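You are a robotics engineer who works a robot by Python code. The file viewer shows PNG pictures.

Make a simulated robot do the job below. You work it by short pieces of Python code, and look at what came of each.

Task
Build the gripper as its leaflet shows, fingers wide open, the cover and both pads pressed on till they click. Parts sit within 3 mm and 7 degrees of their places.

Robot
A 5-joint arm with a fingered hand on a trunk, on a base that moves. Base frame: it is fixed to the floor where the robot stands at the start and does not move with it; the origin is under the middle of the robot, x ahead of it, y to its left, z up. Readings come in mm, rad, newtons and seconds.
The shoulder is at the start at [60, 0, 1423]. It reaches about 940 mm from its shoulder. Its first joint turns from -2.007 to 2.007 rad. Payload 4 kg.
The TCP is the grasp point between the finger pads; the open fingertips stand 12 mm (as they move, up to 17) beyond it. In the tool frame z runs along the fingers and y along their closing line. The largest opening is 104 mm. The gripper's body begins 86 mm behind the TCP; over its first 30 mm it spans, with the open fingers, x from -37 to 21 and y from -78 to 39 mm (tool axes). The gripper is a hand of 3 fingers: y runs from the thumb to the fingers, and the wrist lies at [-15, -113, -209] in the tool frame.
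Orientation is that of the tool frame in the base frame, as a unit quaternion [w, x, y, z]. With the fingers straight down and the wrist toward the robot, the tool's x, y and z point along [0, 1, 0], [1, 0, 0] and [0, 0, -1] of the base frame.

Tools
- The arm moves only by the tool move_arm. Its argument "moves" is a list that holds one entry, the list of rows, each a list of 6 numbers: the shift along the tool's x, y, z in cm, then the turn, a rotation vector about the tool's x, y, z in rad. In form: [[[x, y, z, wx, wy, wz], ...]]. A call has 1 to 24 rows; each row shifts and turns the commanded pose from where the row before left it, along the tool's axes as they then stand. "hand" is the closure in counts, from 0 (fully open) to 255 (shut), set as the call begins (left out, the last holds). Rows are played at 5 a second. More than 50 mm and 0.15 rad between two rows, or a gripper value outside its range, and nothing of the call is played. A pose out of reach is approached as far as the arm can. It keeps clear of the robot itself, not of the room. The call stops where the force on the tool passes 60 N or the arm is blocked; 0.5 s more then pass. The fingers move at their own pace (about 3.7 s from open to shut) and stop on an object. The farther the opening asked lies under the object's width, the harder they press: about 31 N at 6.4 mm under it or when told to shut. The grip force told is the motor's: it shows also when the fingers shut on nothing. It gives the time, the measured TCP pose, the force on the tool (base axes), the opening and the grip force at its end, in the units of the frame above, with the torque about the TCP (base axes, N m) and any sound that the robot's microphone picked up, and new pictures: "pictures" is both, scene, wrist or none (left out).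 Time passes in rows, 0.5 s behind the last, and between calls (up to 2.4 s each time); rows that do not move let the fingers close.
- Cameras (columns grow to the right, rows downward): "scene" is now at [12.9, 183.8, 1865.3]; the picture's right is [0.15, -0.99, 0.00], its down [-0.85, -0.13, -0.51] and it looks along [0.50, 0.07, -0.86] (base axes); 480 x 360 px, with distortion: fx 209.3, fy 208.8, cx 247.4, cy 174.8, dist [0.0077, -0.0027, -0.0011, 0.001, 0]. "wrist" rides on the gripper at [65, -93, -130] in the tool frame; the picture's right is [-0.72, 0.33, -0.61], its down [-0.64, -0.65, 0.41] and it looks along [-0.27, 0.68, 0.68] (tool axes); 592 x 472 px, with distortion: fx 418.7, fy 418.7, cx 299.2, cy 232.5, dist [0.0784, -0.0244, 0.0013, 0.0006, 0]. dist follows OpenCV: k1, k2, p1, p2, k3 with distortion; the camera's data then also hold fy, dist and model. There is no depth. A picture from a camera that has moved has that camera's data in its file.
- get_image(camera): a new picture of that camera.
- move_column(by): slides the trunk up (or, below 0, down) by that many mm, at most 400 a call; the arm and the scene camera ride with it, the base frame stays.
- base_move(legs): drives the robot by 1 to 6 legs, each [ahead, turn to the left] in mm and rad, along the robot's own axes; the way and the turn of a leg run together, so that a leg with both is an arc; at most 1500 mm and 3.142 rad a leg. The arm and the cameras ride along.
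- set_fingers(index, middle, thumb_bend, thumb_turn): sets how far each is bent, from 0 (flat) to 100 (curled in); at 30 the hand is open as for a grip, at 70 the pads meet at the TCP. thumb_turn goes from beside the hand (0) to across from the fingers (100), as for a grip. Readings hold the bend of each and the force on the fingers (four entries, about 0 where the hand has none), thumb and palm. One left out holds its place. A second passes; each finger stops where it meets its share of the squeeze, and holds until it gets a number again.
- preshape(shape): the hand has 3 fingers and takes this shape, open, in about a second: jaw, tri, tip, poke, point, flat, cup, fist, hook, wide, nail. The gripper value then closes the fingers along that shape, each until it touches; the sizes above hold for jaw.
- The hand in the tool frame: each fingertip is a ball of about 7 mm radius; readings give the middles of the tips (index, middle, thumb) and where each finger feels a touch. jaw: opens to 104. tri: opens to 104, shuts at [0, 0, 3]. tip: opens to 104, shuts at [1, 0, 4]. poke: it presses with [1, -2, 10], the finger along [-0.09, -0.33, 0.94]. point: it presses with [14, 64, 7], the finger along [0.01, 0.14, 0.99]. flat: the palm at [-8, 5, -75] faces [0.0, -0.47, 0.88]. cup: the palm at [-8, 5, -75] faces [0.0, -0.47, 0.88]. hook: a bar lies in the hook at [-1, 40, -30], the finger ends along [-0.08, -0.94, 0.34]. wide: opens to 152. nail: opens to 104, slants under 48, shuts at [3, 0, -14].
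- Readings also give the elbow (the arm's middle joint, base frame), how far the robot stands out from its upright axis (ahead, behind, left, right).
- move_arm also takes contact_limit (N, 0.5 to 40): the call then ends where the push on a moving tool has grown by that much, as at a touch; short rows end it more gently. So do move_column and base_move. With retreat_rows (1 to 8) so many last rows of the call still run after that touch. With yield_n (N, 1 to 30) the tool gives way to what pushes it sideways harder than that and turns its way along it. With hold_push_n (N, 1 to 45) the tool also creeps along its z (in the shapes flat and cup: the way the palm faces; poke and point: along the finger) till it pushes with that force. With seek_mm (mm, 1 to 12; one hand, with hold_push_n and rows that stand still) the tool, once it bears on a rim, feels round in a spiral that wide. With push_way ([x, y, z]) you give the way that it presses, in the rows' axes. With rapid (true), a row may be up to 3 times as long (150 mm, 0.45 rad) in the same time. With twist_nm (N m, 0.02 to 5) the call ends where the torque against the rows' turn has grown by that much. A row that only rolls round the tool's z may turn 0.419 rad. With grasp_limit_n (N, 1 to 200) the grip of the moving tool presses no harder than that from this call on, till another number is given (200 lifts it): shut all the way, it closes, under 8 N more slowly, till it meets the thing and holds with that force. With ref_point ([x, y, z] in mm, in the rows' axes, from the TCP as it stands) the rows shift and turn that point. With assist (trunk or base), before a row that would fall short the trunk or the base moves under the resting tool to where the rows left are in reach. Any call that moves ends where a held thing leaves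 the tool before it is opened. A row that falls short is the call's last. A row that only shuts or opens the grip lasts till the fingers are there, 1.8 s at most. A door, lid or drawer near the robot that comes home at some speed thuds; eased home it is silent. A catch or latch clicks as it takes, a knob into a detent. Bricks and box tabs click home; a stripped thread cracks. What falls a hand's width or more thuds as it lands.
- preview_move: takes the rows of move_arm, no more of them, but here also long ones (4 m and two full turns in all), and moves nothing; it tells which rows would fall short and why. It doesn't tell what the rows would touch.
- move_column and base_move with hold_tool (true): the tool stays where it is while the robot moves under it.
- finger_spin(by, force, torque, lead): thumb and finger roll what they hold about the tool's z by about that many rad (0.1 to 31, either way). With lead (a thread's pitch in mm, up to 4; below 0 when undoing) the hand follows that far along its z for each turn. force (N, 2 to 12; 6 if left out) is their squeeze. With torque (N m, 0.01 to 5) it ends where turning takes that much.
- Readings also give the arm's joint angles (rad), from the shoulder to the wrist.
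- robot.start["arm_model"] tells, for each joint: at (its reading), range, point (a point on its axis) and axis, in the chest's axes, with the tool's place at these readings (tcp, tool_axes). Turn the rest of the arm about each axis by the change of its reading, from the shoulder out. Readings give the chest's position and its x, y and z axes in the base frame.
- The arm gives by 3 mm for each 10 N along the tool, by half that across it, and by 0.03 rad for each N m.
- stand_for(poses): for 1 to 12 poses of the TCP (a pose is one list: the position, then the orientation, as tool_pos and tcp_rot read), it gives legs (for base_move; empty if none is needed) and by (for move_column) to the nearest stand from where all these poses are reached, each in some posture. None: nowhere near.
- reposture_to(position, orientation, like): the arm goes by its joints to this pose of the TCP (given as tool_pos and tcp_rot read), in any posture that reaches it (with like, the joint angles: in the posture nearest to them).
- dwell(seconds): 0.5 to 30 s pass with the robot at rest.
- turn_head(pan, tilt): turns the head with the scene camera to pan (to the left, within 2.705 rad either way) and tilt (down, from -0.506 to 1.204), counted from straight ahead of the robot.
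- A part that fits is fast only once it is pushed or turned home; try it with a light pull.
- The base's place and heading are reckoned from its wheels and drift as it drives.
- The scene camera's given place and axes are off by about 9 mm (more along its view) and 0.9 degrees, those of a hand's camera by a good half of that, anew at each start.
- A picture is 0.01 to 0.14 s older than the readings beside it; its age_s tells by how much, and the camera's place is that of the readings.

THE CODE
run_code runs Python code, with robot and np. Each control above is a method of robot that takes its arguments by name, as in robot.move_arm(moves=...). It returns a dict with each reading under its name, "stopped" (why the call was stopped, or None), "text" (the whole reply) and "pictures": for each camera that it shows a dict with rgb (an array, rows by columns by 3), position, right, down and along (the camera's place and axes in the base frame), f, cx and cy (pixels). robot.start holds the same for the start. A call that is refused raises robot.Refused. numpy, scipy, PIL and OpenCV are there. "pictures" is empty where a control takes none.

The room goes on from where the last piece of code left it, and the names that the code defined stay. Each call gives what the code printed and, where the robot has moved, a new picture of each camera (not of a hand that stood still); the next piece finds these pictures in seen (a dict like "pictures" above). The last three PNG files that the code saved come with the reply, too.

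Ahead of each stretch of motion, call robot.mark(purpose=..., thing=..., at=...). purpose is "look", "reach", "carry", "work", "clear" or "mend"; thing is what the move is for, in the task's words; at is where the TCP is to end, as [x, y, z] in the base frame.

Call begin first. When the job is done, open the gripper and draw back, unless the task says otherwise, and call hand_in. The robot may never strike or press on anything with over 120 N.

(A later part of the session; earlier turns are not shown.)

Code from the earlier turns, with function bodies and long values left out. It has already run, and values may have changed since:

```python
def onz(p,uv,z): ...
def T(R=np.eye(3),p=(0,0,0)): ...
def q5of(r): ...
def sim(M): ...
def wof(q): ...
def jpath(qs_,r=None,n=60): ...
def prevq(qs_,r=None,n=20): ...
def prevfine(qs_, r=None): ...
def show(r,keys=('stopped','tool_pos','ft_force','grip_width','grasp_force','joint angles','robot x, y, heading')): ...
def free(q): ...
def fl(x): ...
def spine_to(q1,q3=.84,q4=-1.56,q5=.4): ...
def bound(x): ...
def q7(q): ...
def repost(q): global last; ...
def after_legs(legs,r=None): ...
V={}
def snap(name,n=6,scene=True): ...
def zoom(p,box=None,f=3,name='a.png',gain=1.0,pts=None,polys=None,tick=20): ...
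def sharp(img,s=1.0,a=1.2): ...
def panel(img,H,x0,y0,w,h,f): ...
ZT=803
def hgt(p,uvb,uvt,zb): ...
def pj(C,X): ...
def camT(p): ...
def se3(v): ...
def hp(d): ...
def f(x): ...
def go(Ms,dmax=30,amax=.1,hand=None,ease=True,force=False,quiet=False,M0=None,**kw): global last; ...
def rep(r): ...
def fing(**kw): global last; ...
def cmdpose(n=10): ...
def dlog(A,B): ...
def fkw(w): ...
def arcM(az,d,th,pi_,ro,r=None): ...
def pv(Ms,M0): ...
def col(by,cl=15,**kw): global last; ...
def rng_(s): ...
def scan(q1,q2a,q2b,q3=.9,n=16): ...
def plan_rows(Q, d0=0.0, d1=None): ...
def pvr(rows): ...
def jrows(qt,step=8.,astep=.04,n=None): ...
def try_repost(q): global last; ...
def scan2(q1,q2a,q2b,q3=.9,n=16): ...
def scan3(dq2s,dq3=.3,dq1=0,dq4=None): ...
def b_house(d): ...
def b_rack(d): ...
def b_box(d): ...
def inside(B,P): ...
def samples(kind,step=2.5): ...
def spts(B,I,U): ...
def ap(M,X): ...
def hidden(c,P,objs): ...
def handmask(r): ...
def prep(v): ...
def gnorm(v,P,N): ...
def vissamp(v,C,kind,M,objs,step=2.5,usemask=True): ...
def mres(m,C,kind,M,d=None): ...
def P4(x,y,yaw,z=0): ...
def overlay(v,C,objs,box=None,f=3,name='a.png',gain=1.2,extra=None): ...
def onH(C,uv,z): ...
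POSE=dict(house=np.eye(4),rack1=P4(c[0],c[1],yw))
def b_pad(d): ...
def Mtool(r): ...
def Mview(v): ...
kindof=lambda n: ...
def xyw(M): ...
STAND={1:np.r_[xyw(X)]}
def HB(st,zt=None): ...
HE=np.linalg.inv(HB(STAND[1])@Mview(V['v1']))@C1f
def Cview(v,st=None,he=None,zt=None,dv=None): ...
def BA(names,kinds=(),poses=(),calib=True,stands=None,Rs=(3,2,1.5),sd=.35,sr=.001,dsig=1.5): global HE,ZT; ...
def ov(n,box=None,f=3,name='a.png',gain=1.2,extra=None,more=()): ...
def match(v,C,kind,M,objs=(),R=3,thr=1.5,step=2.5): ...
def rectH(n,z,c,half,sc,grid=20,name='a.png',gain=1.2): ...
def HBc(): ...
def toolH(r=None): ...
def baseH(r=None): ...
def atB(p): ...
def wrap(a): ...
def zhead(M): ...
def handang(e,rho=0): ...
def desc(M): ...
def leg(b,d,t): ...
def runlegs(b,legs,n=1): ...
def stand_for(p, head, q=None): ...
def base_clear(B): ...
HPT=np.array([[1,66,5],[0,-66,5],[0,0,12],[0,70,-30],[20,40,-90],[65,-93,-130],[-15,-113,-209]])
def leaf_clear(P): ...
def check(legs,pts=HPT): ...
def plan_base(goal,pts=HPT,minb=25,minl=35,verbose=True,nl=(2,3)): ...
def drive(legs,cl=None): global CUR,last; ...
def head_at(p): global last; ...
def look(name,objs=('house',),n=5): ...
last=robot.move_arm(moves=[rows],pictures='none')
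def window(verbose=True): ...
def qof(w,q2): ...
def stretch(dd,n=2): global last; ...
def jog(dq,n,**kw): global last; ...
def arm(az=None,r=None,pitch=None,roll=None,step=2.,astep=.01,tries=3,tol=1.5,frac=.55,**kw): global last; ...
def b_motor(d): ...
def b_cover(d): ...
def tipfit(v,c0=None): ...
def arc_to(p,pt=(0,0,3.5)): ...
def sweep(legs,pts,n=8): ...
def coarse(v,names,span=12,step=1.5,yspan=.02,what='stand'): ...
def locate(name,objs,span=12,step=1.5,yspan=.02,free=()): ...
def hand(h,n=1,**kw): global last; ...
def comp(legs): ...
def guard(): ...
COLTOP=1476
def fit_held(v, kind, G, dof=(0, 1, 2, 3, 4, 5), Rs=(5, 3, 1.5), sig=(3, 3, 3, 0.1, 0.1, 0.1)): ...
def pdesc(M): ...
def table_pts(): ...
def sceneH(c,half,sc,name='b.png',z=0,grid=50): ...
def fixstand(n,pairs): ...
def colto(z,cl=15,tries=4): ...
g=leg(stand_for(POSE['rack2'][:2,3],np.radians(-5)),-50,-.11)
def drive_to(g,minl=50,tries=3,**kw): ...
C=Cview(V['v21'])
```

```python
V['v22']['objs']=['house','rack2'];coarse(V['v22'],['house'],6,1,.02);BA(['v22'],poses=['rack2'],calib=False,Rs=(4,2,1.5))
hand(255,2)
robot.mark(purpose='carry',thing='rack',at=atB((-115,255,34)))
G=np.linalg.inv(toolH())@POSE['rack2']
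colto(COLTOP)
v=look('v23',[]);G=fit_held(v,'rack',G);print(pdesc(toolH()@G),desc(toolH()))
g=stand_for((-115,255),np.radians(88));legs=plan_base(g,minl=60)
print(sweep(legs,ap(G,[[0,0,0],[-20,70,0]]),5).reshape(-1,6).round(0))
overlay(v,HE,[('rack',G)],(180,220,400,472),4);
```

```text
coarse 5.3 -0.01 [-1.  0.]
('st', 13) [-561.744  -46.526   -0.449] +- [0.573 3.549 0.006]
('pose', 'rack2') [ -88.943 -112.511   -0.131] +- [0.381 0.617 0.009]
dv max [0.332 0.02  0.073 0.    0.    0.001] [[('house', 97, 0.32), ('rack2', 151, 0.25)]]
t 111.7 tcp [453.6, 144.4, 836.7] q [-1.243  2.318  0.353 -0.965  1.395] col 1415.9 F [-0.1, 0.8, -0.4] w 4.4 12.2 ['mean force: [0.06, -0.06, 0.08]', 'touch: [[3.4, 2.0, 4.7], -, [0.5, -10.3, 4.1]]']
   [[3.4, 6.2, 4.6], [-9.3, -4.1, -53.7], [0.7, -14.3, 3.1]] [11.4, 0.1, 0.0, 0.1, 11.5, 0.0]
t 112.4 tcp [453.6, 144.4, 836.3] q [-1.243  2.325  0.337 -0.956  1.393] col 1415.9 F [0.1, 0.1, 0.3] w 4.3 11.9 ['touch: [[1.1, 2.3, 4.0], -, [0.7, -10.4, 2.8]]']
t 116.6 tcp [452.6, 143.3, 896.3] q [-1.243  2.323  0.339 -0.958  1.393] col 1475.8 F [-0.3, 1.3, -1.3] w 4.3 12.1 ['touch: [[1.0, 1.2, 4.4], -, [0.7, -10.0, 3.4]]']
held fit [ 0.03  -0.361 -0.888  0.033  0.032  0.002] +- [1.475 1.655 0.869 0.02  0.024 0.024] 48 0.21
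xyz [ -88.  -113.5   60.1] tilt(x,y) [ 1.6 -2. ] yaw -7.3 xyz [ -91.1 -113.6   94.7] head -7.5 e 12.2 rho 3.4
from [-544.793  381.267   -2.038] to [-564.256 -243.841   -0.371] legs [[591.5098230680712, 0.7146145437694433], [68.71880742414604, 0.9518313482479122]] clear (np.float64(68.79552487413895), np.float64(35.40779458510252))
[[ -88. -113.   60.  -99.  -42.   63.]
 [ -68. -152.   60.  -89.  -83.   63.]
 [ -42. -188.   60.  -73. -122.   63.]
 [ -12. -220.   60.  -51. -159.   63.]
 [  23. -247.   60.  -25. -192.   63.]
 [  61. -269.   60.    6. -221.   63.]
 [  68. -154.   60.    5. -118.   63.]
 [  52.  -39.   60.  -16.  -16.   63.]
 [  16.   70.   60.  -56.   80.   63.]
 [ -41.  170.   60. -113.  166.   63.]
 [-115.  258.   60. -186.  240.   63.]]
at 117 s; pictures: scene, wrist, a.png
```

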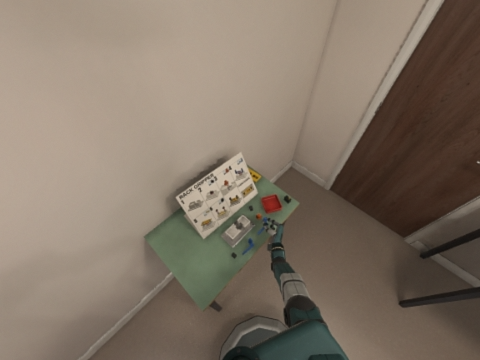

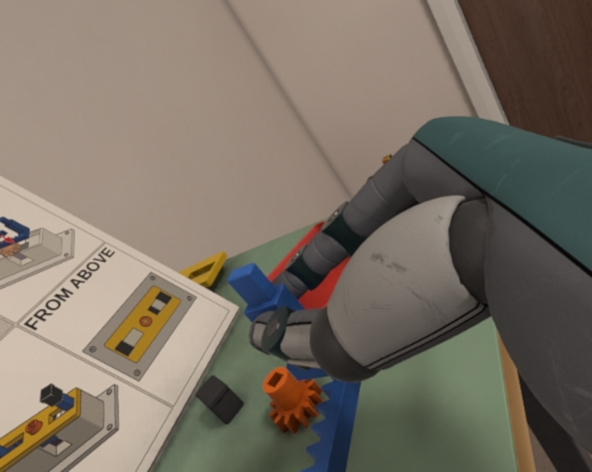

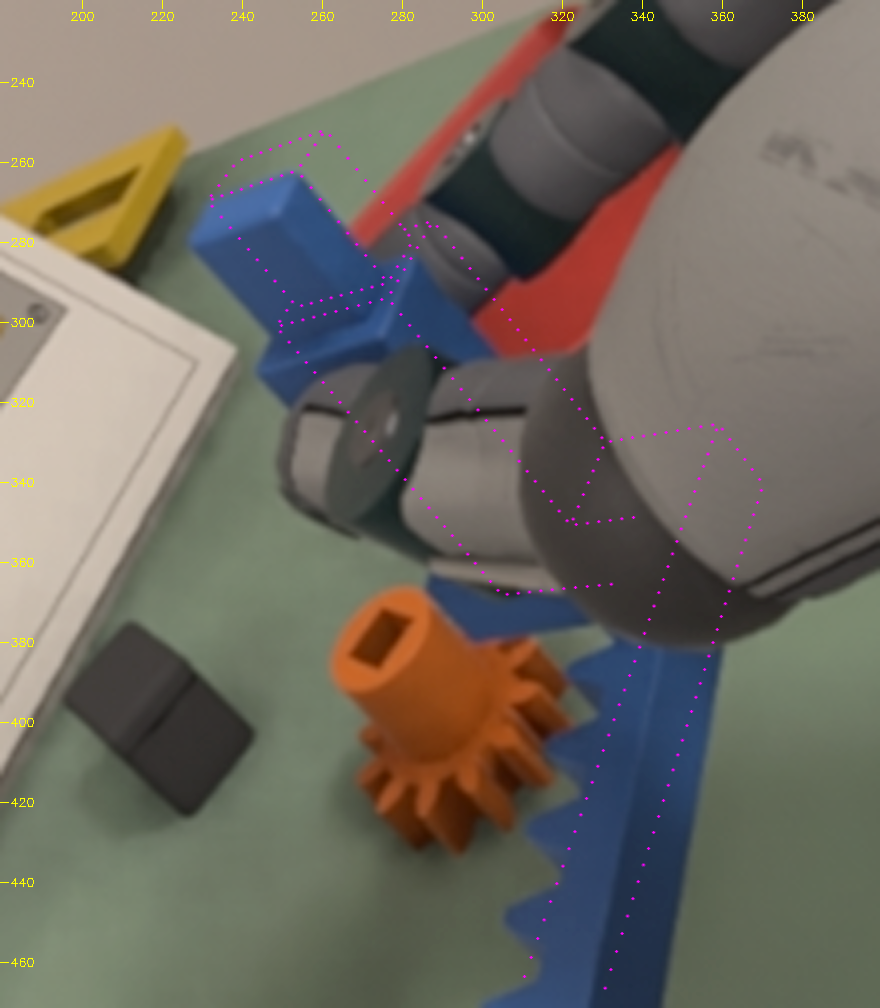

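```python
from scipy.optimize import minimize
def plan_base(goal,pts=HPT,minb=25,minl=70,verbose=True,nl=(2,3),held=None,obst=(),mino=30,starts=6):
    b=baseH();best=[];rg=np.random.default_rng(0);M=np.linalg.inv(P4(*b))@toolH();L=np.linalg.norm(goal[:2]-b[:2])
    PL=ap(M,pts);PH=ap(M,held) if held is not None else None
    def place(B,P): 
        c,s_=np.cos(B[:,2:3]),np.sin(B[:,2:3]);return np.stack([B[:,0:1]+c*P[:,0]-s_*P[:,1],B[:,1:2]+s_*P[:,0]+c*P[:,1],0*c+P[:,2]],-1)
    lg=lambda x:x.reshape(-1,2)*[300,1]
    def ineq(x):
        B=runlegs(b,lg(x),14)[1:];o=[base_clear(B)-minb,leaf_clear(place(B,PL).reshape(-1,3)).reshape(len(B),-1).min(1)-minl]
        for p in obst: o.append(np.linalg.norm(place(B,PH)[...,:2]-p,axis=2).min(1)-mino)
        return np.concatenate(o)/300
    eq=lambda x:(lambda e:np.r_[(e[:2]-goal[:2])/300,e[2]-b[2]-wrap(goal[2]-b[2])])(runlegs(b,lg(x))[-1])
    cost=lambda x:np.sum(np.sqrt(lg(x)[:,0]**2+(500*lg(x)[:,1])**2+25))/300
    for n in nl:
      for k in range(starts):
        x0=np.c_[rg.normal(size=n)*(L+30)/300,rg.normal(size=n)*.4].ravel()
        o=minimize(cost,x0,constraints=[dict(type='eq',fun=eq),dict(type='ineq',fun=ineq)],method='SLSQP',options=dict(maxiter=60))
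        if abs(eq(o.x)).max()<2e-3: best.append((o.fun*300+60*n+3000*max(0,-ineq(o.x).min()),lg(o.x),ineq(o.x).min()*300))
    best.sort(key=lambda t:t[0])
    if verbose: print('from',b,'to',goal,'legs',best[0][1].round(3).tolist(),'slack %.0f'%best[0][2],'clear',np.round(check(best[0][1])))
    return best[0][1]
G=fit_held(V['v23'],'rack',T(np.eye(3),(0,-4.7,0))@np.linalg.inv(HB(STAND[13])@Mview(V['v22']))@POSE['rack2']);print(pdesc(toolH()@G))
held=ap(G,[[0,0,0],[-20,0,0],[-20,25,0],[-20,50,0],[-20,70,0]])
legs=plan_base(g,minl=80,held=held,obst=[POSE['rack1'][:2,3]],mino=45)
print(sweep(legs,ap(G,[[0,0,0],[-20,70,0]]),5).reshape(-1,6).round(0))
```

```text
held fit [-0.567 -0.869  0.396 -0.019  0.007 -0.047] +- [1.296 1.332 0.631 0.014 0.013 0.015] 73 0.18
xyz [ -88.5 -108.8   60.7] tilt(x,y) [0.5 1.1] yaw -10.2
from [-544.793  381.267   -2.038] to [-564.256 -243.841   -0.371] legs [[505.402, -0.138], [-33.121, 1.033], [332.065, 0.771]] slack 0 clear [ 69. 166.]
[[ -88. -109.   61.  -96.  -36.   59.]
 [-149. -211.   61. -154. -138.   59.]
 [-212. -311.   61. -215. -238.   59.]
 [-278. -410.   61. -279. -337.   59.]
 [-347. -506.   61. -346. -434.   59.]
 [-418. -601.   61. -415. -528.   59.]
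 [-310. -505.   61. -323. -433.   59.]
 [-225. -388.   61. -252. -321.   59.]
 [-165. -257.   61. -205. -196.   59.]
 [-134. -116.   61. -186.  -65.   59.]
 [-132.   28.   61. -193.   68.   59.]
 [-115.   72.   61. -182.  102.   59.]
 [-106.  118.   61. -176.  137.   59.]
 [-103.  165.   61. -176.  173.   59.]
 [-108.  212.   61. -181.  209.   59.]
 [-120.  257.   61. -191.  243.   59.]]
at 117 s; pictures: none, as the robot has not moved
```

```python
def biarcs(goal,t1s):
    b=baseH();dt=wrap(goal[2]-b[2])
    for t1 in t1s:
        A=np.c_[leg([0,0,b[2]],1,t1)[:2],leg([0,0,b[2]+t1],1,dt-t1)[:2]];d=np.linalg.solve(A,goal[:2]-b[:2]);yield np.array([[d[0],t1],[d[1],dt-t1]])
for L in biarcs(g,np.arange(-.3,.8,.1)):
    S=sweep(L,held,60);print(L.ravel().round(2),np.round(check(L)),'post',np.linalg.norm(S[...,:2]-POSE['rack1'][:2,3],axis=2).min().round(),'motor',np.linalg.norm(S[...,:2]-POSE['motor'][:2,3],axis=2).min().round())
```

```text
[207.84  -0.3  551.81   1.97] [ 69. 123.] post 2.0 motor 100.0
[248.16  -0.2  500.93   1.87] [ 69. 119.] post 5.0 motor 85.0
[287.93  -0.1  450.84   1.77] [ 69. 113.] post 4.0 motor 70.0
[327.16   0.   401.49   1.67] [ 69. 107.] post 6.0 motor 53.0
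[365.85   0.1  352.87   1.57] [ 69. 102.] post 12.0 motor 36.0
[403.99   0.2  304.96   1.47] [69. 94.] post 19.0 motor 16.0
[441.58   0.3  257.72   1.37] [69. 87.] post 27.0 motor 5.0
[478.62   0.4  211.14   1.27] [69. 77.] post 35.0 motor 4.0
[515.1    0.5  165.21   1.17] [69. 66.] post 41.0 motor 35.0
[551.03   0.6  119.9    1.07] [69. 54.] post 41.0 motor 74.0
[586.39   0.7   75.2    0.97] [69. 38.] post 41.0 motor 109.0
at 117 s; pictures: none, as the robot has not moved
```

```python
L=next(biarcs(g,[.43]));drive([L[0]])
look('v24',[]);ov('v24',f=2,extra=table_pts()[[*range(0,30),*range(150,250)]],more=[('cover',POSE['cover']),('motor',POSE['motor'])]);
```

```text
t 119.6 tcp [588.3, -54.5, 896.8] q [-1.243  2.306  0.375 -0.976  1.393] col 1474.8 F [0.4, 0.0, 0.0] w 4.3 11.5 ['touch: [[1.0, 2.4, 4.1], -, [-0.2, -10.0, 2.2]]']
  base want [-665.842  -89.268   -1.608] odom [-673.027  -79.185   -1.629] xyz [ -55.1 -350.5   93.8] head 15.9 e 12.3 rho 3.4
at 120 s; pictures: scene, wrist, a.png
```

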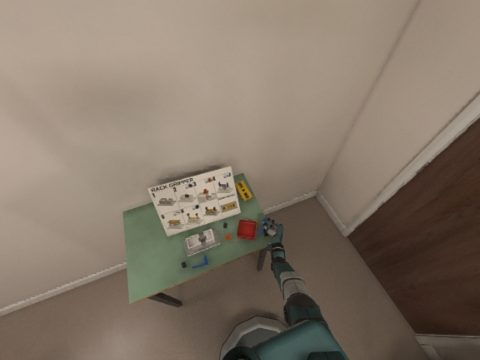

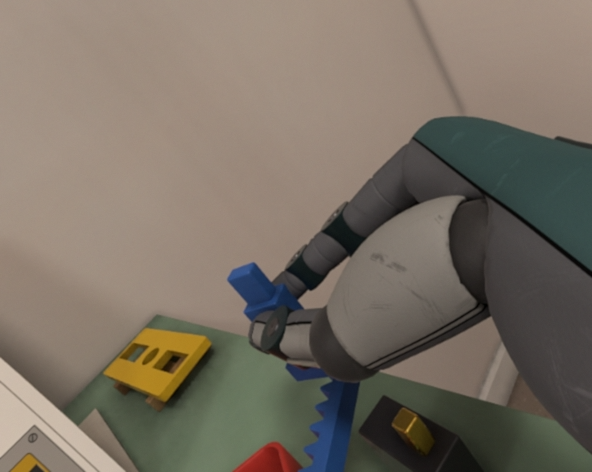

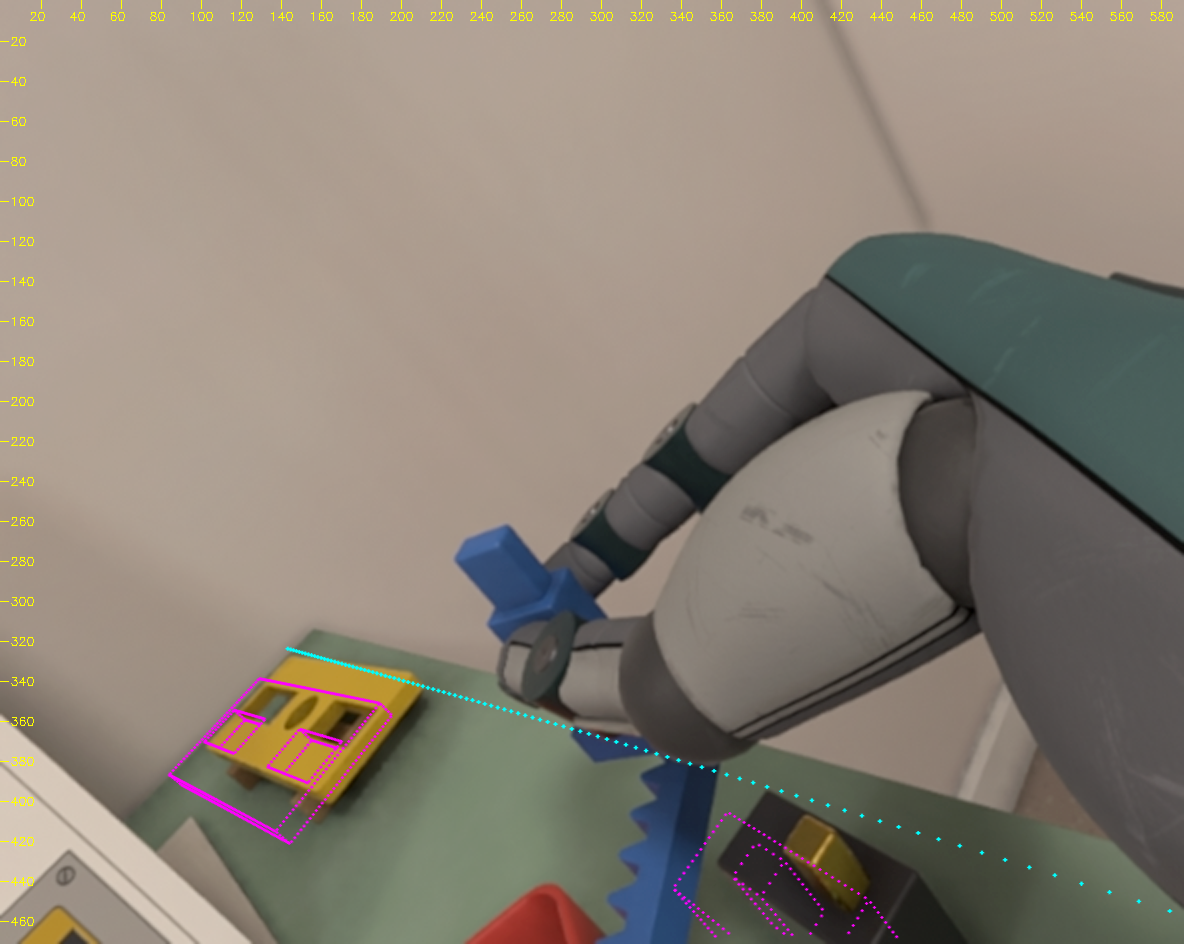

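```python
def reloc(n,objs,span=20,step=2,yspan=.03):
    v=V[n];v['objs']=list(objs);M0=toolH();coarse(v,objs,span,step,yspan);BA([n],calib=False,Rs=(4,2,1.5),sd=.4);print('tool',desc(toolH()),'shift',dlog(M0,toolH())[[0,1,5]])
reloc('v24',['cover','motor'],24)
legs=arc_to((-112,255),G[:3,3]);S=sweep(legs,held,60);print(np.round(check(legs)),'post',np.linalg.norm(S[...,:2]-POSE['rack1'][:2,3],axis=2).min().round())
```

```text
coarse 6.0 -0.03 [ -6. -14.]
('st', 14) [-563.105  -52.048   -0.42 ] +- [0.525 0.735 0.001]
dv max [0.095 0.006 0.021 0.    0.    0.   ] [[('cover', 346, 0.31), ('motor', 126, 0.33)]]
tool xyz [ -48.1 -341.5   93.8] head 17.6 e 12.3 rho 3.4 shift [ 7.047  8.952 28.333]
arc [140.111   1.125] final head 81.99091742072152
[130.  82.] post 33.0
at 120 s; pictures: none, as the robot has not moved
```

```python
g=stand_for((-115,250),np.radians(92))
for L in biarcs(g,np.arange(.1,1.3,.1)):
    S=sweep(L,held,60);print(L.ravel().round(2),np.round(check(L)),'post',np.linalg.norm(S[...,:2]-POSE['rack1'][:2,3],axis=2).min().round())
```

```text
[ 12.13   0.1  249.95   1.2 ] [51. 72.] post 38.0
[ 32.4    0.2  229.87   1.1 ] [51. 72.] post 38.0
[ 52.68   0.3  209.77   1.  ] [51. 72.] post 38.0
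[ 72.97   0.4  189.65   0.9 ] [51. 73.] post 37.0
[ 93.28   0.5  169.52   0.8 ] [51. 73.] post 37.0
[113.61   0.6  149.37   0.7 ] [51. 74.] post 36.0
[133.95   0.7  129.21   0.6 ] [51. 74.] post 36.0
[154.3    0.8  109.04   0.5 ] [51. 74.] post 36.0
[174.66   0.9   88.85   0.4 ] [51. 73.] post 36.0
[195.05   1.    68.65   0.3 ] [51. 73.] post 36.0
[215.44   1.1   48.44   0.2 ] [51. 74.] post 36.0
[235.85   1.2   28.21   0.1 ] [51. 73.] post 36.0
at 120 s; pictures: none, as the robot has not moved
```

```python
drive([[255,1.3]]);print(last['finger forces'])
look('v25',[]);ov('v25',f=2,extra=np.r_[table_pts()[90:150],np.linspace((-147,378,0),(337,378,0),100)],more=[('house',np.eye(4)),('pad',POSE['pad1'])]);
```

```text
t 121.7 tcp [590.4, -35.5, 897.3] q [-1.243  2.302  0.38  -0.979  1.393] col 1476.2 F [-0.3, -1.1, 0.1] w 4.3 12.1 ['touch: [[0.0, 1.8, 4.4], -, [-0.4, -10.0, 2.2]]', "stopped in leg 1: the robot was blocked (arm near the robot's body); the commanded pose is now the measured one"]
  base want [-535.432 -281.051   -0.301] odom [-669.185  -97.735   -1.56 ] xyz [ -38.5 -325.6   96.1] head 19.9 e 12.2 rho 3.5
[11.5, 0.0, 0.0, 0.0, 11.6, 0.1]
Traceback (most recent call last):
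  File "code102", line 3, in <module>
    look('v25',[]);ov('v25',f=2,extra=np.r_[table_pts()[90:150],np.linspace((-147,378,0),(337,378,0),100)],more=[('house',np.eye(4)),('pad',POSE['pad1'])]);
                   ~~^^^^^^^^^^^^^^^^^^^^^^^^^^^^^^^^^^^^^^^^^^^^^^^^^^^^^^^^^^^^^^^^^^^^^^^^^^^^^^^^^^^^^^^^^^^^^^^^^^^^^^^^^^^^^^^^^^^^^^^^^^^^^^^^^^^^^^
  File "code57", line 48, in ov
    v=V[n];return overlay(v,Cview(v),[(kindof(k),POSE[k]) for k in v['objs']]+list(more),box,f,name,gain,extra)
                  ~~~~~~~^^^^^^^^^^^^^^^^^^^^^^^^^^^^^^^^^^^^^^^^^^^^^^^^^^^^^^^^^^^^^^^^^^^^^^^^^^^^^^^^^^^^^^
  File "code56", line 85, in overlay
    for p in (pj(C,extra)-[x0,y0]+.5)*f-.5: cv2.circle(o,(int(p[0]*16),int(p[1]*16)),24,(0,255,255),-1,cv2.LINE_AA,4)
                                            ~~~~~~~~~~^^^^^^^^^^^^^^^^^^^^^^^^^^^^^^^^^^^^^^^^^^^^^^^^^^^^^^^^^^^^^^^
cv2.error: OpenCV(4.12.0) :-1: error: (-5:Bad argument) in function 'circle'
> Overload resolution failed:
>  - Can't parse 'center'. Sequence item with index 0 has a wrong type
>  - Can't parse 'center'. Sequence item with index 0 has a wrong type
at 122 s; pictures: scene, wrist
```

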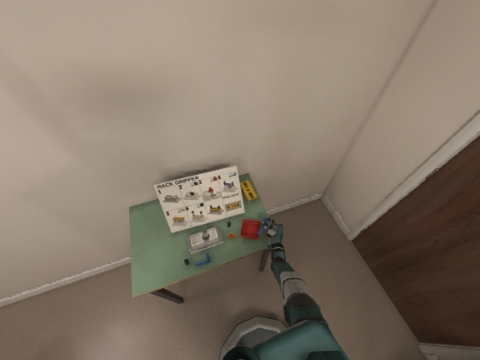

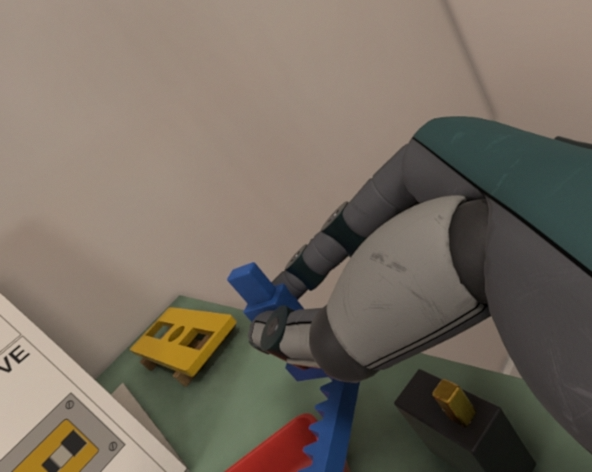

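```python
_overlay=overlay
def overlay(v,C,objs,box=None,f=3,name='a.png',gain=1.2,extra=None):
    if extra is not None:
        Y=(np.array(extra)-C[:3,3])@C[:3,:3];extra=np.array(extra)[Y[:,2]>.6*np.linalg.norm(Y,axis=1)]
        if len(extra)==0: extra=None
    return _overlay(v,C,objs,box,f,name,gain,extra)
def centre(lo=2.315,hi=2.333,tgt=2.324):
    for i in range(2):
        q=q5of(last)
        if lo<=q[1]<=hi: return
        dq=tgt-q[1];stretch(float(np.clip(dq*348*(q[2]-dq-.215)*.85,-1.2,1.2)))
_drive=drive
def drive(legs,cl=None): centre();_drive(legs,cl)
drive([[248,1.26]]);print(last['finger forces'])
LEFT=np.r_[table_pts()[90:150],np.linspace((-147,378,0),(337,378,0),100)]
look('v25',[]);ov('v25',f=2,extra=LEFT,more=[('house',np.eye(4)),('pad',POSE['pad1'])]);
```

```text
t 122.5 tcp [590.2, -34.5, 895.2] q [-1.244  2.316  0.354 -0.965  1.393] col 1476.2 F [-0.2, -0.2, -0.4] w 4.3 12.5 ['touch: [[1.4, 2.1, 3.2], -, [-0.2, -10.0, 2.9]]']
t 126.1 tcp [295.6, 451.2, 895.9] q [-1.244  2.313  0.361 -0.97   1.393] col 1475.5 F [0.2, 0.8, 0.2] w 4.3 12.1 ['touch: [[0.6, 2.5, 4.1], -, [-0.5, -9.7, 2.7]]']
  base want [-530.542 -283.649   -0.3  ] odom [-533.974 -284.361   -0.326] xyz [-109.3  239.7   94.3] head 90.6 e 12.2 rho 3.4
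[11.6, 0.0, 0.0, 0.0, 11.6, 0.1]
at 126 s; pictures: scene, wrist, a.png
```

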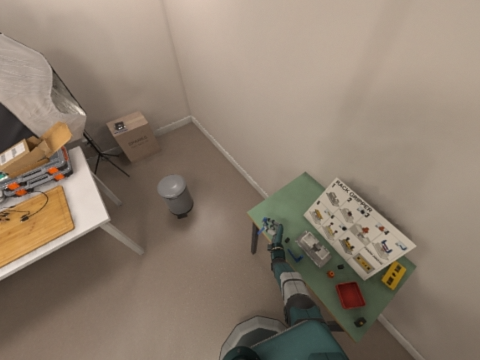

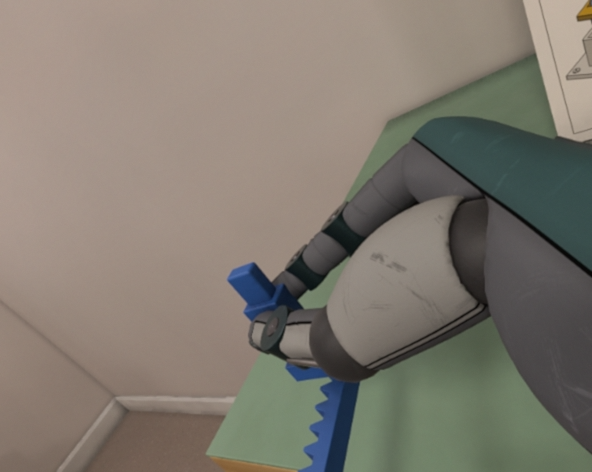

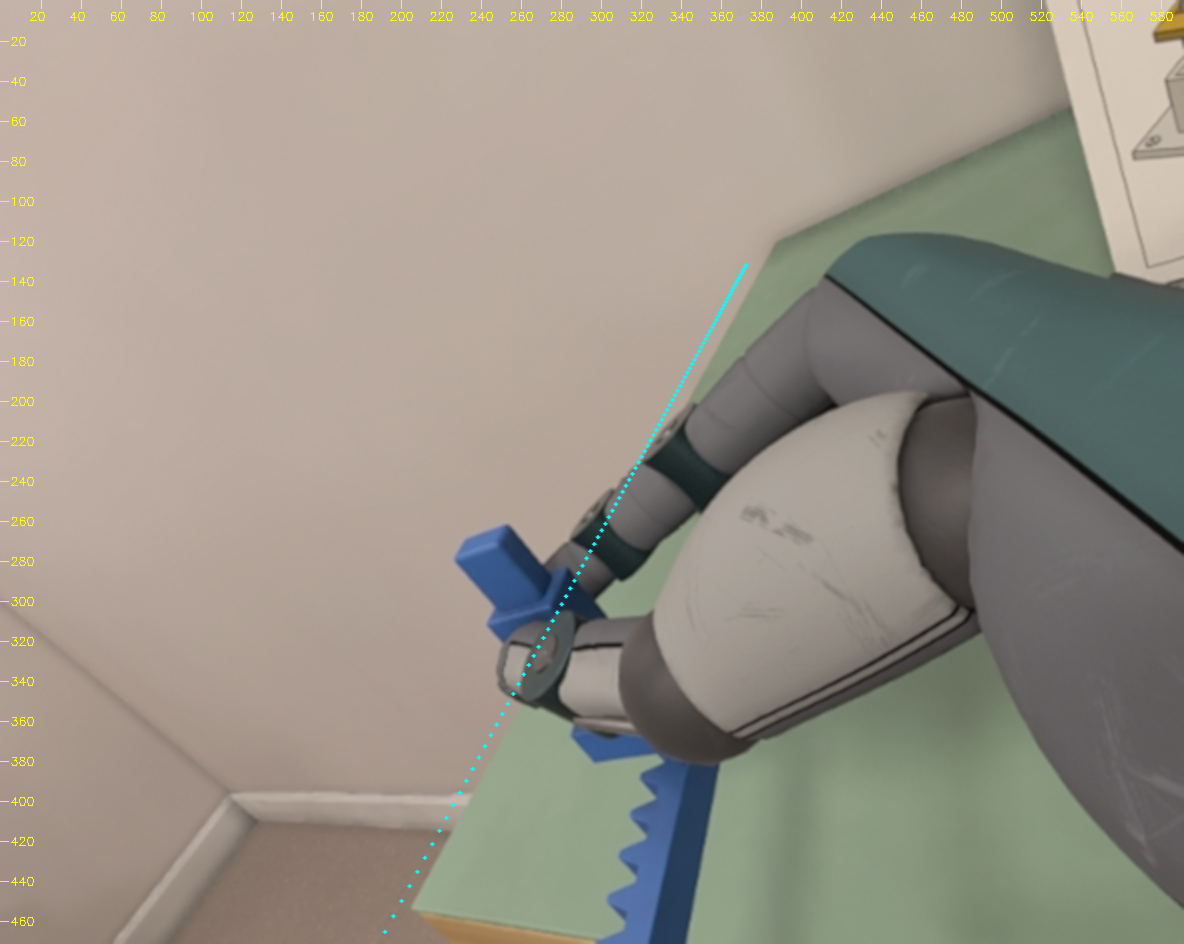

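```python
fixstand('v25',[((-147,376,0),(205.5,453)),((337,376,0),(388,121))])
print(pdesc(toolH()@G),onH(Cview(V['v25']),(558,138),0));print('pad in tool',ap(np.linalg.inv(toolH()),POSE['pad1'][:3,3]))
p=sceneH((-300,500),(800,900),.8,grid=100)
print(onz(p,(182,216),0),onz(p,(140,252),0),onz(p,(111,219),740),onz(p,(254,251),0))
```

```text
res [-0.   0.  -0.1 -0.2] xyz [-123.7  245.    94.3] head 92.3 e 12.2 rho 3.4 shift [-14.392   5.331  28.07 ]
xyz [-128.8  246.8   60.4] tilt(x,y) [-1.2  0.3] yaw 89.5 [124.096 168.988   0.   ]
pad in tool [[-123.147   32.008 -112.686]]
[-471.058  591.051    0.   ] [-739.481  544.524    0.   ] [-594.876  253.49   740.   ] [-269.381  180.607    0.   ]
at 126 s; pictures: b.png
```

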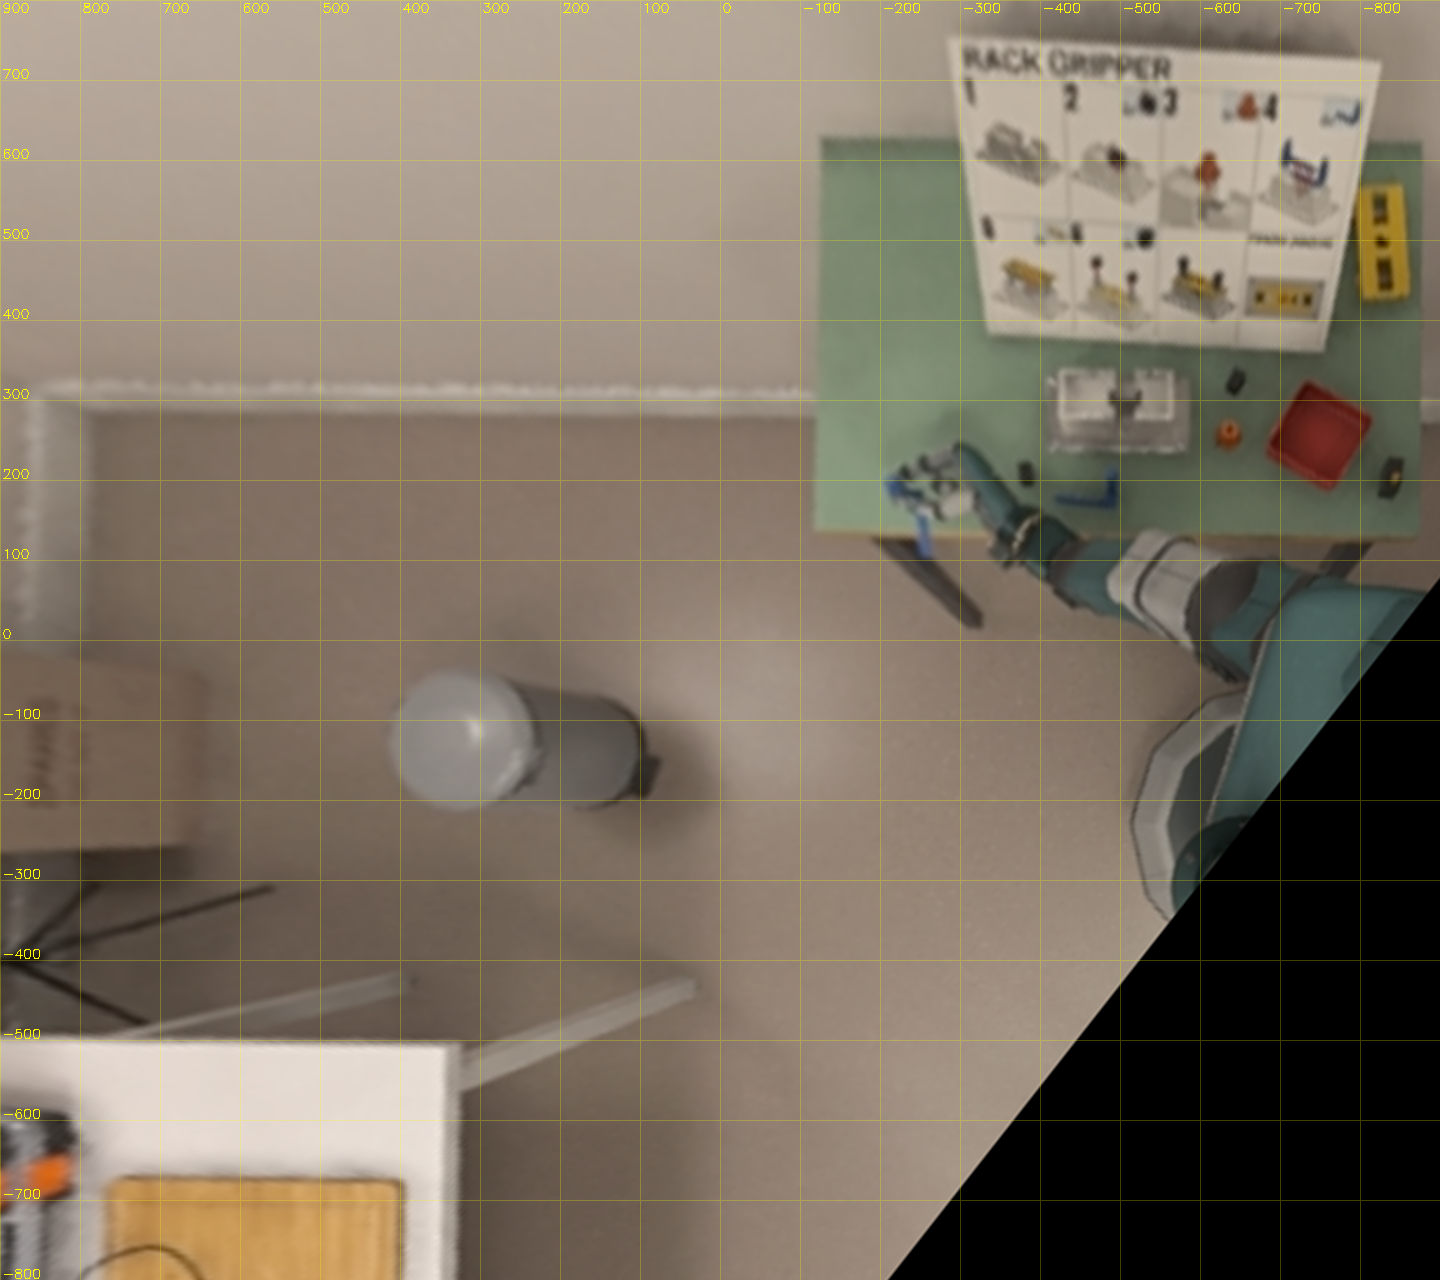

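```python
print('pedal',onz(p,(182,216),-ZT),'desk leg',onz(p,(140,252),-ZT),'desk corner',onz(p,(111,219),740-ZT),'table leg',onz(p,(254,251),-ZT))
legs=arc_to((-110,265),G[:3,3]);drive(comp(legs),4)
print(pdesc(toolH()@G))
colto(last['chest position'][2]-(toolH()@G)[2,3]-3,2.0);print(pdesc(toolH()@G),last['finger forces'])
look('v26',[]);ov('v26',f=2,extra=LEFT,more=[('rack',toolH()@G)]);
```

```text
pedal [-457.992 1043.482 -801.845] desk leg [-918.082  963.733 -801.845] desk corner [-815.818  873.377  -61.845] table leg [-112.307  339.961 -801.845]
arc [75.19   0.097] final head 97.82060737751027
t 126.9 tcp [295.1, 451.6, 895.5] q [-1.244  2.318  0.351 -0.963  1.393] col 1475.5 F [1.0, -0.3, 0.2] w 4.3 12.1 ['touch: [[1.1, 1.6, 3.8], -, [-0.3, -9.6, 2.7]]']
t 129.2 tcp [308.9, 476.7, 896.9] q [-1.244  2.318  0.351 -0.965  1.393] col 1475.3 F [0.1, -0.3, -0.8] w 4.3 11.7 ['touch: [[0.5, 3.0, 4.5], -, [0.0, -9.8, 3.1]]']
  base want [-457.715 -309.89    -0.197] odom [-459.355 -304.858   -0.203] xyz [-102.   262.8   94. ] head 97.7 e 12.3 rho 3.4
xyz [-107.3  264.2   60. ] tilt(x,y) [-1.2  0.2] yaw 95.0
t 133.7 tcp [308.1, 476.9, 835.1] q [-1.244  2.316  0.353 -0.963  1.393] col 1415.3 F [1.2, 0.0, 1.3] w 4.4 12.3 ['touch: [[1.9, 1.0, 4.3], -, [1.8, -10.7, 2.9]]', 'stopped: the force on the tool changed by as much as was asked; the commanded pose is now the measured one']
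xyz [-107.6  264.9    0. ] tilt(x,y) [-1.1  0.3] yaw 95.0 [11.9, 0.0, 0.0, 0.1, 11.6, 0.0]
at 134 s; pictures: scene, wrist, a.png
```

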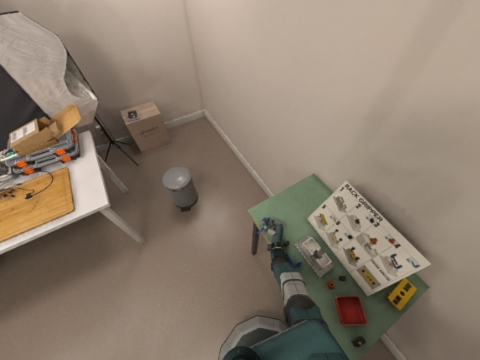

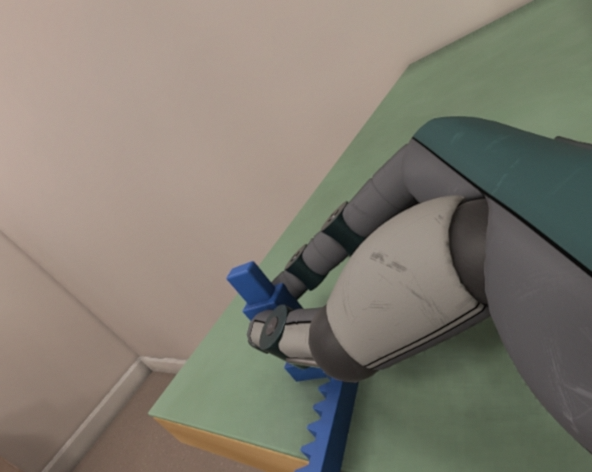

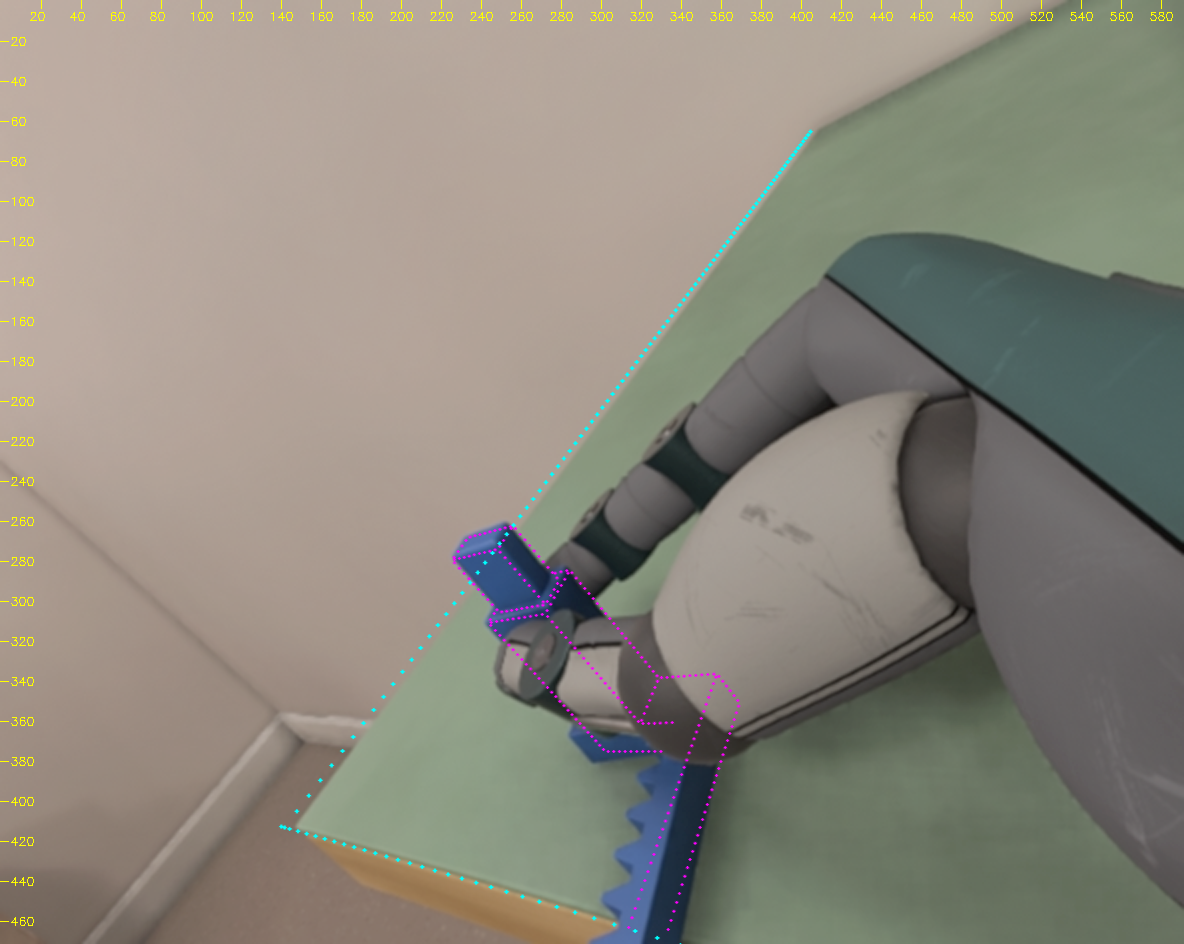

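```python
POSE['rack2']=P4(*xyw(toolH()@G))
robot.mark(purpose='clear',thing='rack',at=atB(toolH()[:3,3]+[0,0,60]))
hand(100,3)
colto(COLTOP);look('v27',['rack2'])
g=leg(stand_for(POSE['motor'][:2,3],xyw(POSE['motor'])[2]),-50,-.11)
legs=plan_base(g,minl=75,minb=-15);print(sweep(legs,[[0,0,3]],4)[:,0].round(0))
```

```text
t 135.2 tcp [308.1, 476.8, 834.6] q [-1.244  2.316  0.351 -0.963  1.393] col 1415.3 F [1.2, 0.3, 0.8] w 63.5 0.0 ['mean force: [0.19, 0.02, 0.79]']
   [[-0.7, 38.6, 4.7], [-8.5, -2.8, -47.0], [-0.3, -40.0, 3.0]] [0.1, 0.1, 0.0, 0.1, 0.1, 0.0]
t 135.7 tcp [308.1, 476.8, 834.6] q [-1.244  2.316  0.351 -0.963  1.393] col 1415.3 F [0.3, 0.4, 0.0] w 63.5 0.1 []
t 139.9 tcp [307.9, 478.0, 896.2] q [-1.244  2.328  0.33  -0.955  1.393] col 1475.9 F [1.0, -0.1, -0.1] w 63.5 0.1 []
from [-459.447 -304.82    -0.202] to [-635.372 -738.34    -0.62 ] legs [[-487.499, -0.742], [491.362, -0.737], [261.221, 1.061]] slack 32 clear [-17. 181.]
[[-103.  267.   94.]
 [-120.  226.   94.]
 [-144.  190.   94.]
 [-174.  159.   94.]
 [-210.  133.   94.]
 [-126.  -94.   94.]
 [ -84. -333.   94.]
 [ -88. -576.   94.]
 [-135. -814.   94.]
 [ -75. -711.   94.]
 [ -45. -595.   94.]
 [ -45. -476.   94.]
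 [ -77. -361.   94.]]
at 140 s; pictures: scene, wrist
```

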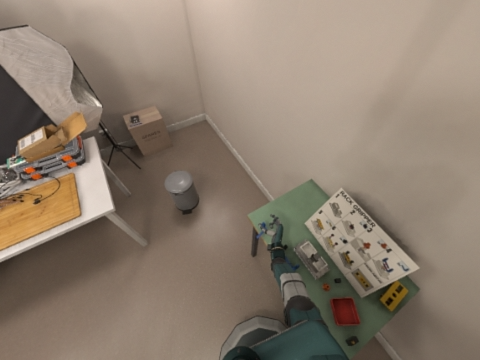

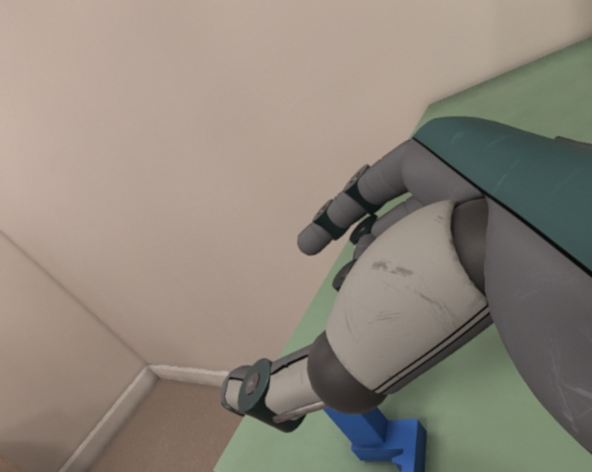

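```python
for L in biarcs(g,np.arange(-1.9,-.8,.15)): print(L.ravel().round(2),np.round(check(L)),np.sqrt(L[:,0]**2+(500*L[:,1])**2).sum().round())
print(np.sqrt(legs[:,0]**2+(500*legs[:,1])**2).sum())
```

```text
[-1477.27    -1.9   1783.53     1.48] [-326.  184.] 3688.0
[-1597.41    -1.75  1872.78     1.33] [-326.  184.] 3809.0
[-1705.95    -1.6   1951.9      1.18] [-326.  184.] 3924.0
[-1803.49    -1.45  2021.28     1.03] [-326.  184.] 4030.0
[-1890.54    -1.3   2081.23     0.88] [-326.  184.] 4127.0
[-1967.55    -1.15  2132.04     0.73] [-326.  184.] 4213.0
[-2034.88    -1.    2173.92     0.58] [-326.  184.] 4289.0
[-2092.86    -0.85  2207.05     0.43] [-326.  184.] 4353.0
1818.1468099209342
at 140 s; pictures: none, as the robot has not moved
```

```python
robot.mark(purpose='reach',thing='motor',at=atB(POSE['motor'][:3,3]+[0,0,28]))
drive(legs)
look('v28',[]);ov('v28',f=2,extra=table_pts(),more=[('cover',POSE['cover']),('motor',POSE['motor']),('house',np.eye(4))]);
```

```text
t 148.0 tcp [586.5, -71.8, 895.6] q [-1.244  2.323  0.339 -0.956  1.395] col 1474.8 F [-0.6, -0.1, 0.5] w 63.5 0.1 []
  base want [-635.387 -738.348   -0.62 ] odom [-608.347 -733.239   -0.607] xyz [ -55.  -350.2   93.3] head 74.5 e 12.3 rho 3.3
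at 148 s; pictures: scene, wrist, a.png
```

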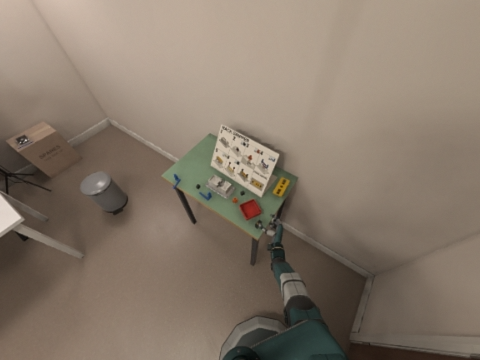

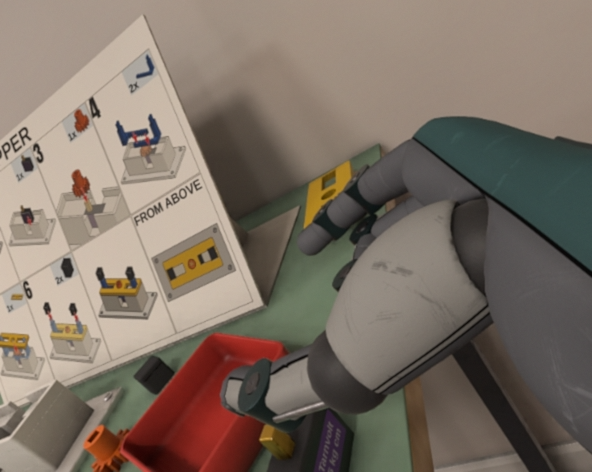

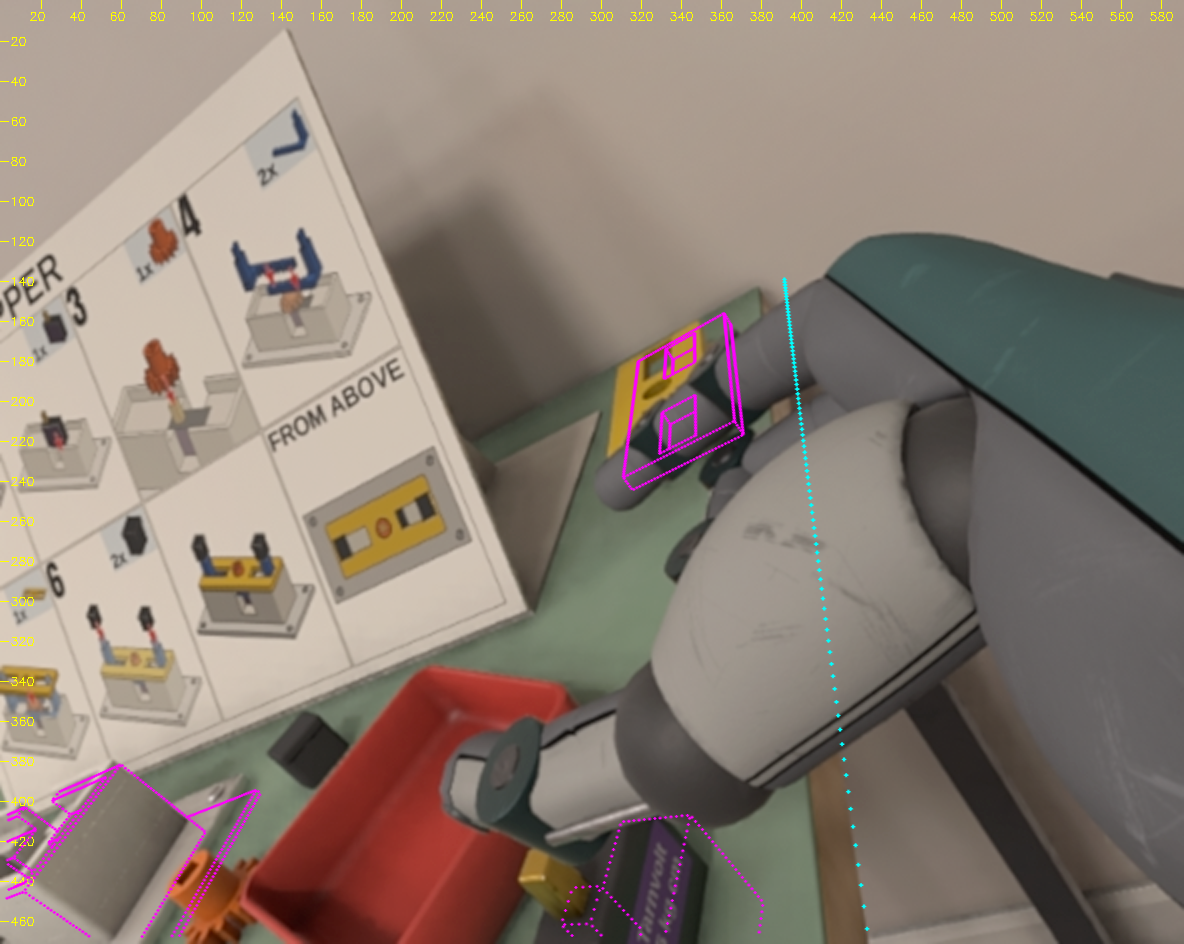

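```python
reloc('v28',['house','cover'],20)
coarse(V['v28'],['motor'],6,1,.04,'pose');V['v28']['objs']=['house','cover','motor'];BA(['v28'],poses=['motor','cover'],calib=False,Rs=(3,1.5))
ov('v28',(0,130,450,472),2.5,'b.png',gain=1.4)
fing(middle=5)
print(ap(np.linalg.inv(POSE['motor'])@toolH(),last['fingertips']));legs=arc_to(POSE['motor'][:2,3])
```

```text
coarse 4.1 0.015 [10. 14.]
('st', 18) [-577.465  -56.845   -0.415] +- [0.591 2.044 0.003]
dv max [0.386 0.023 0.084 0.    0.    0.001] [[('house', 104, 0.33), ('cover', 238, 0.26)]]
tool xyz [ -70.1 -359.4   93.3] head 73.2 e 12.3 rho 3.3 shift [-15.131  -9.204 -22.901]
coarse 3.3 -0.02 [-2.  6.]
('st', 18) [-577.345  -56.759   -0.415] +- [0.691 2.41  0.003]
('pose', 'motor') [ -82.513 -325.214    1.385] +- [0.974 0.982 0.011]
('pose', 'cover') [ 202.288 -315.146    1.646] +- [1.578 1.019 0.006]
dv max [0.081 0.005 0.018 0.    0.    0.   ] [[('house', 106, 0.29), ('cover', 213, 0.15), ('motor', 57, 0.17)]]
[45.0, 84.0, 44.0, 100.0] [[-0.7, 38.6, 4.7], [-9.6, 1.1, -31.8], [-0.3, -40.0, 3.0]] [0.0, 0.0, 0.0, 0.0, 0.1, 0.0]
t 149.3 tcp [586.4, -71.5, 895.8] q [-1.244  2.323  0.339 -0.956  1.395] col 1474.8 F [0.3, 0.2, -0.7] w 64.0 0.1 ['mean force: [0.09, -0.08, 0.07]']
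[[-30.742 -57.481  93.844]
 [-64.095 -16.301  90.765]
 [-23.93   20.754  90.109]]
arc [19.881  0.076] final head 77.60114626453733
at 149 s; pictures: scene, wrist, b.png
```

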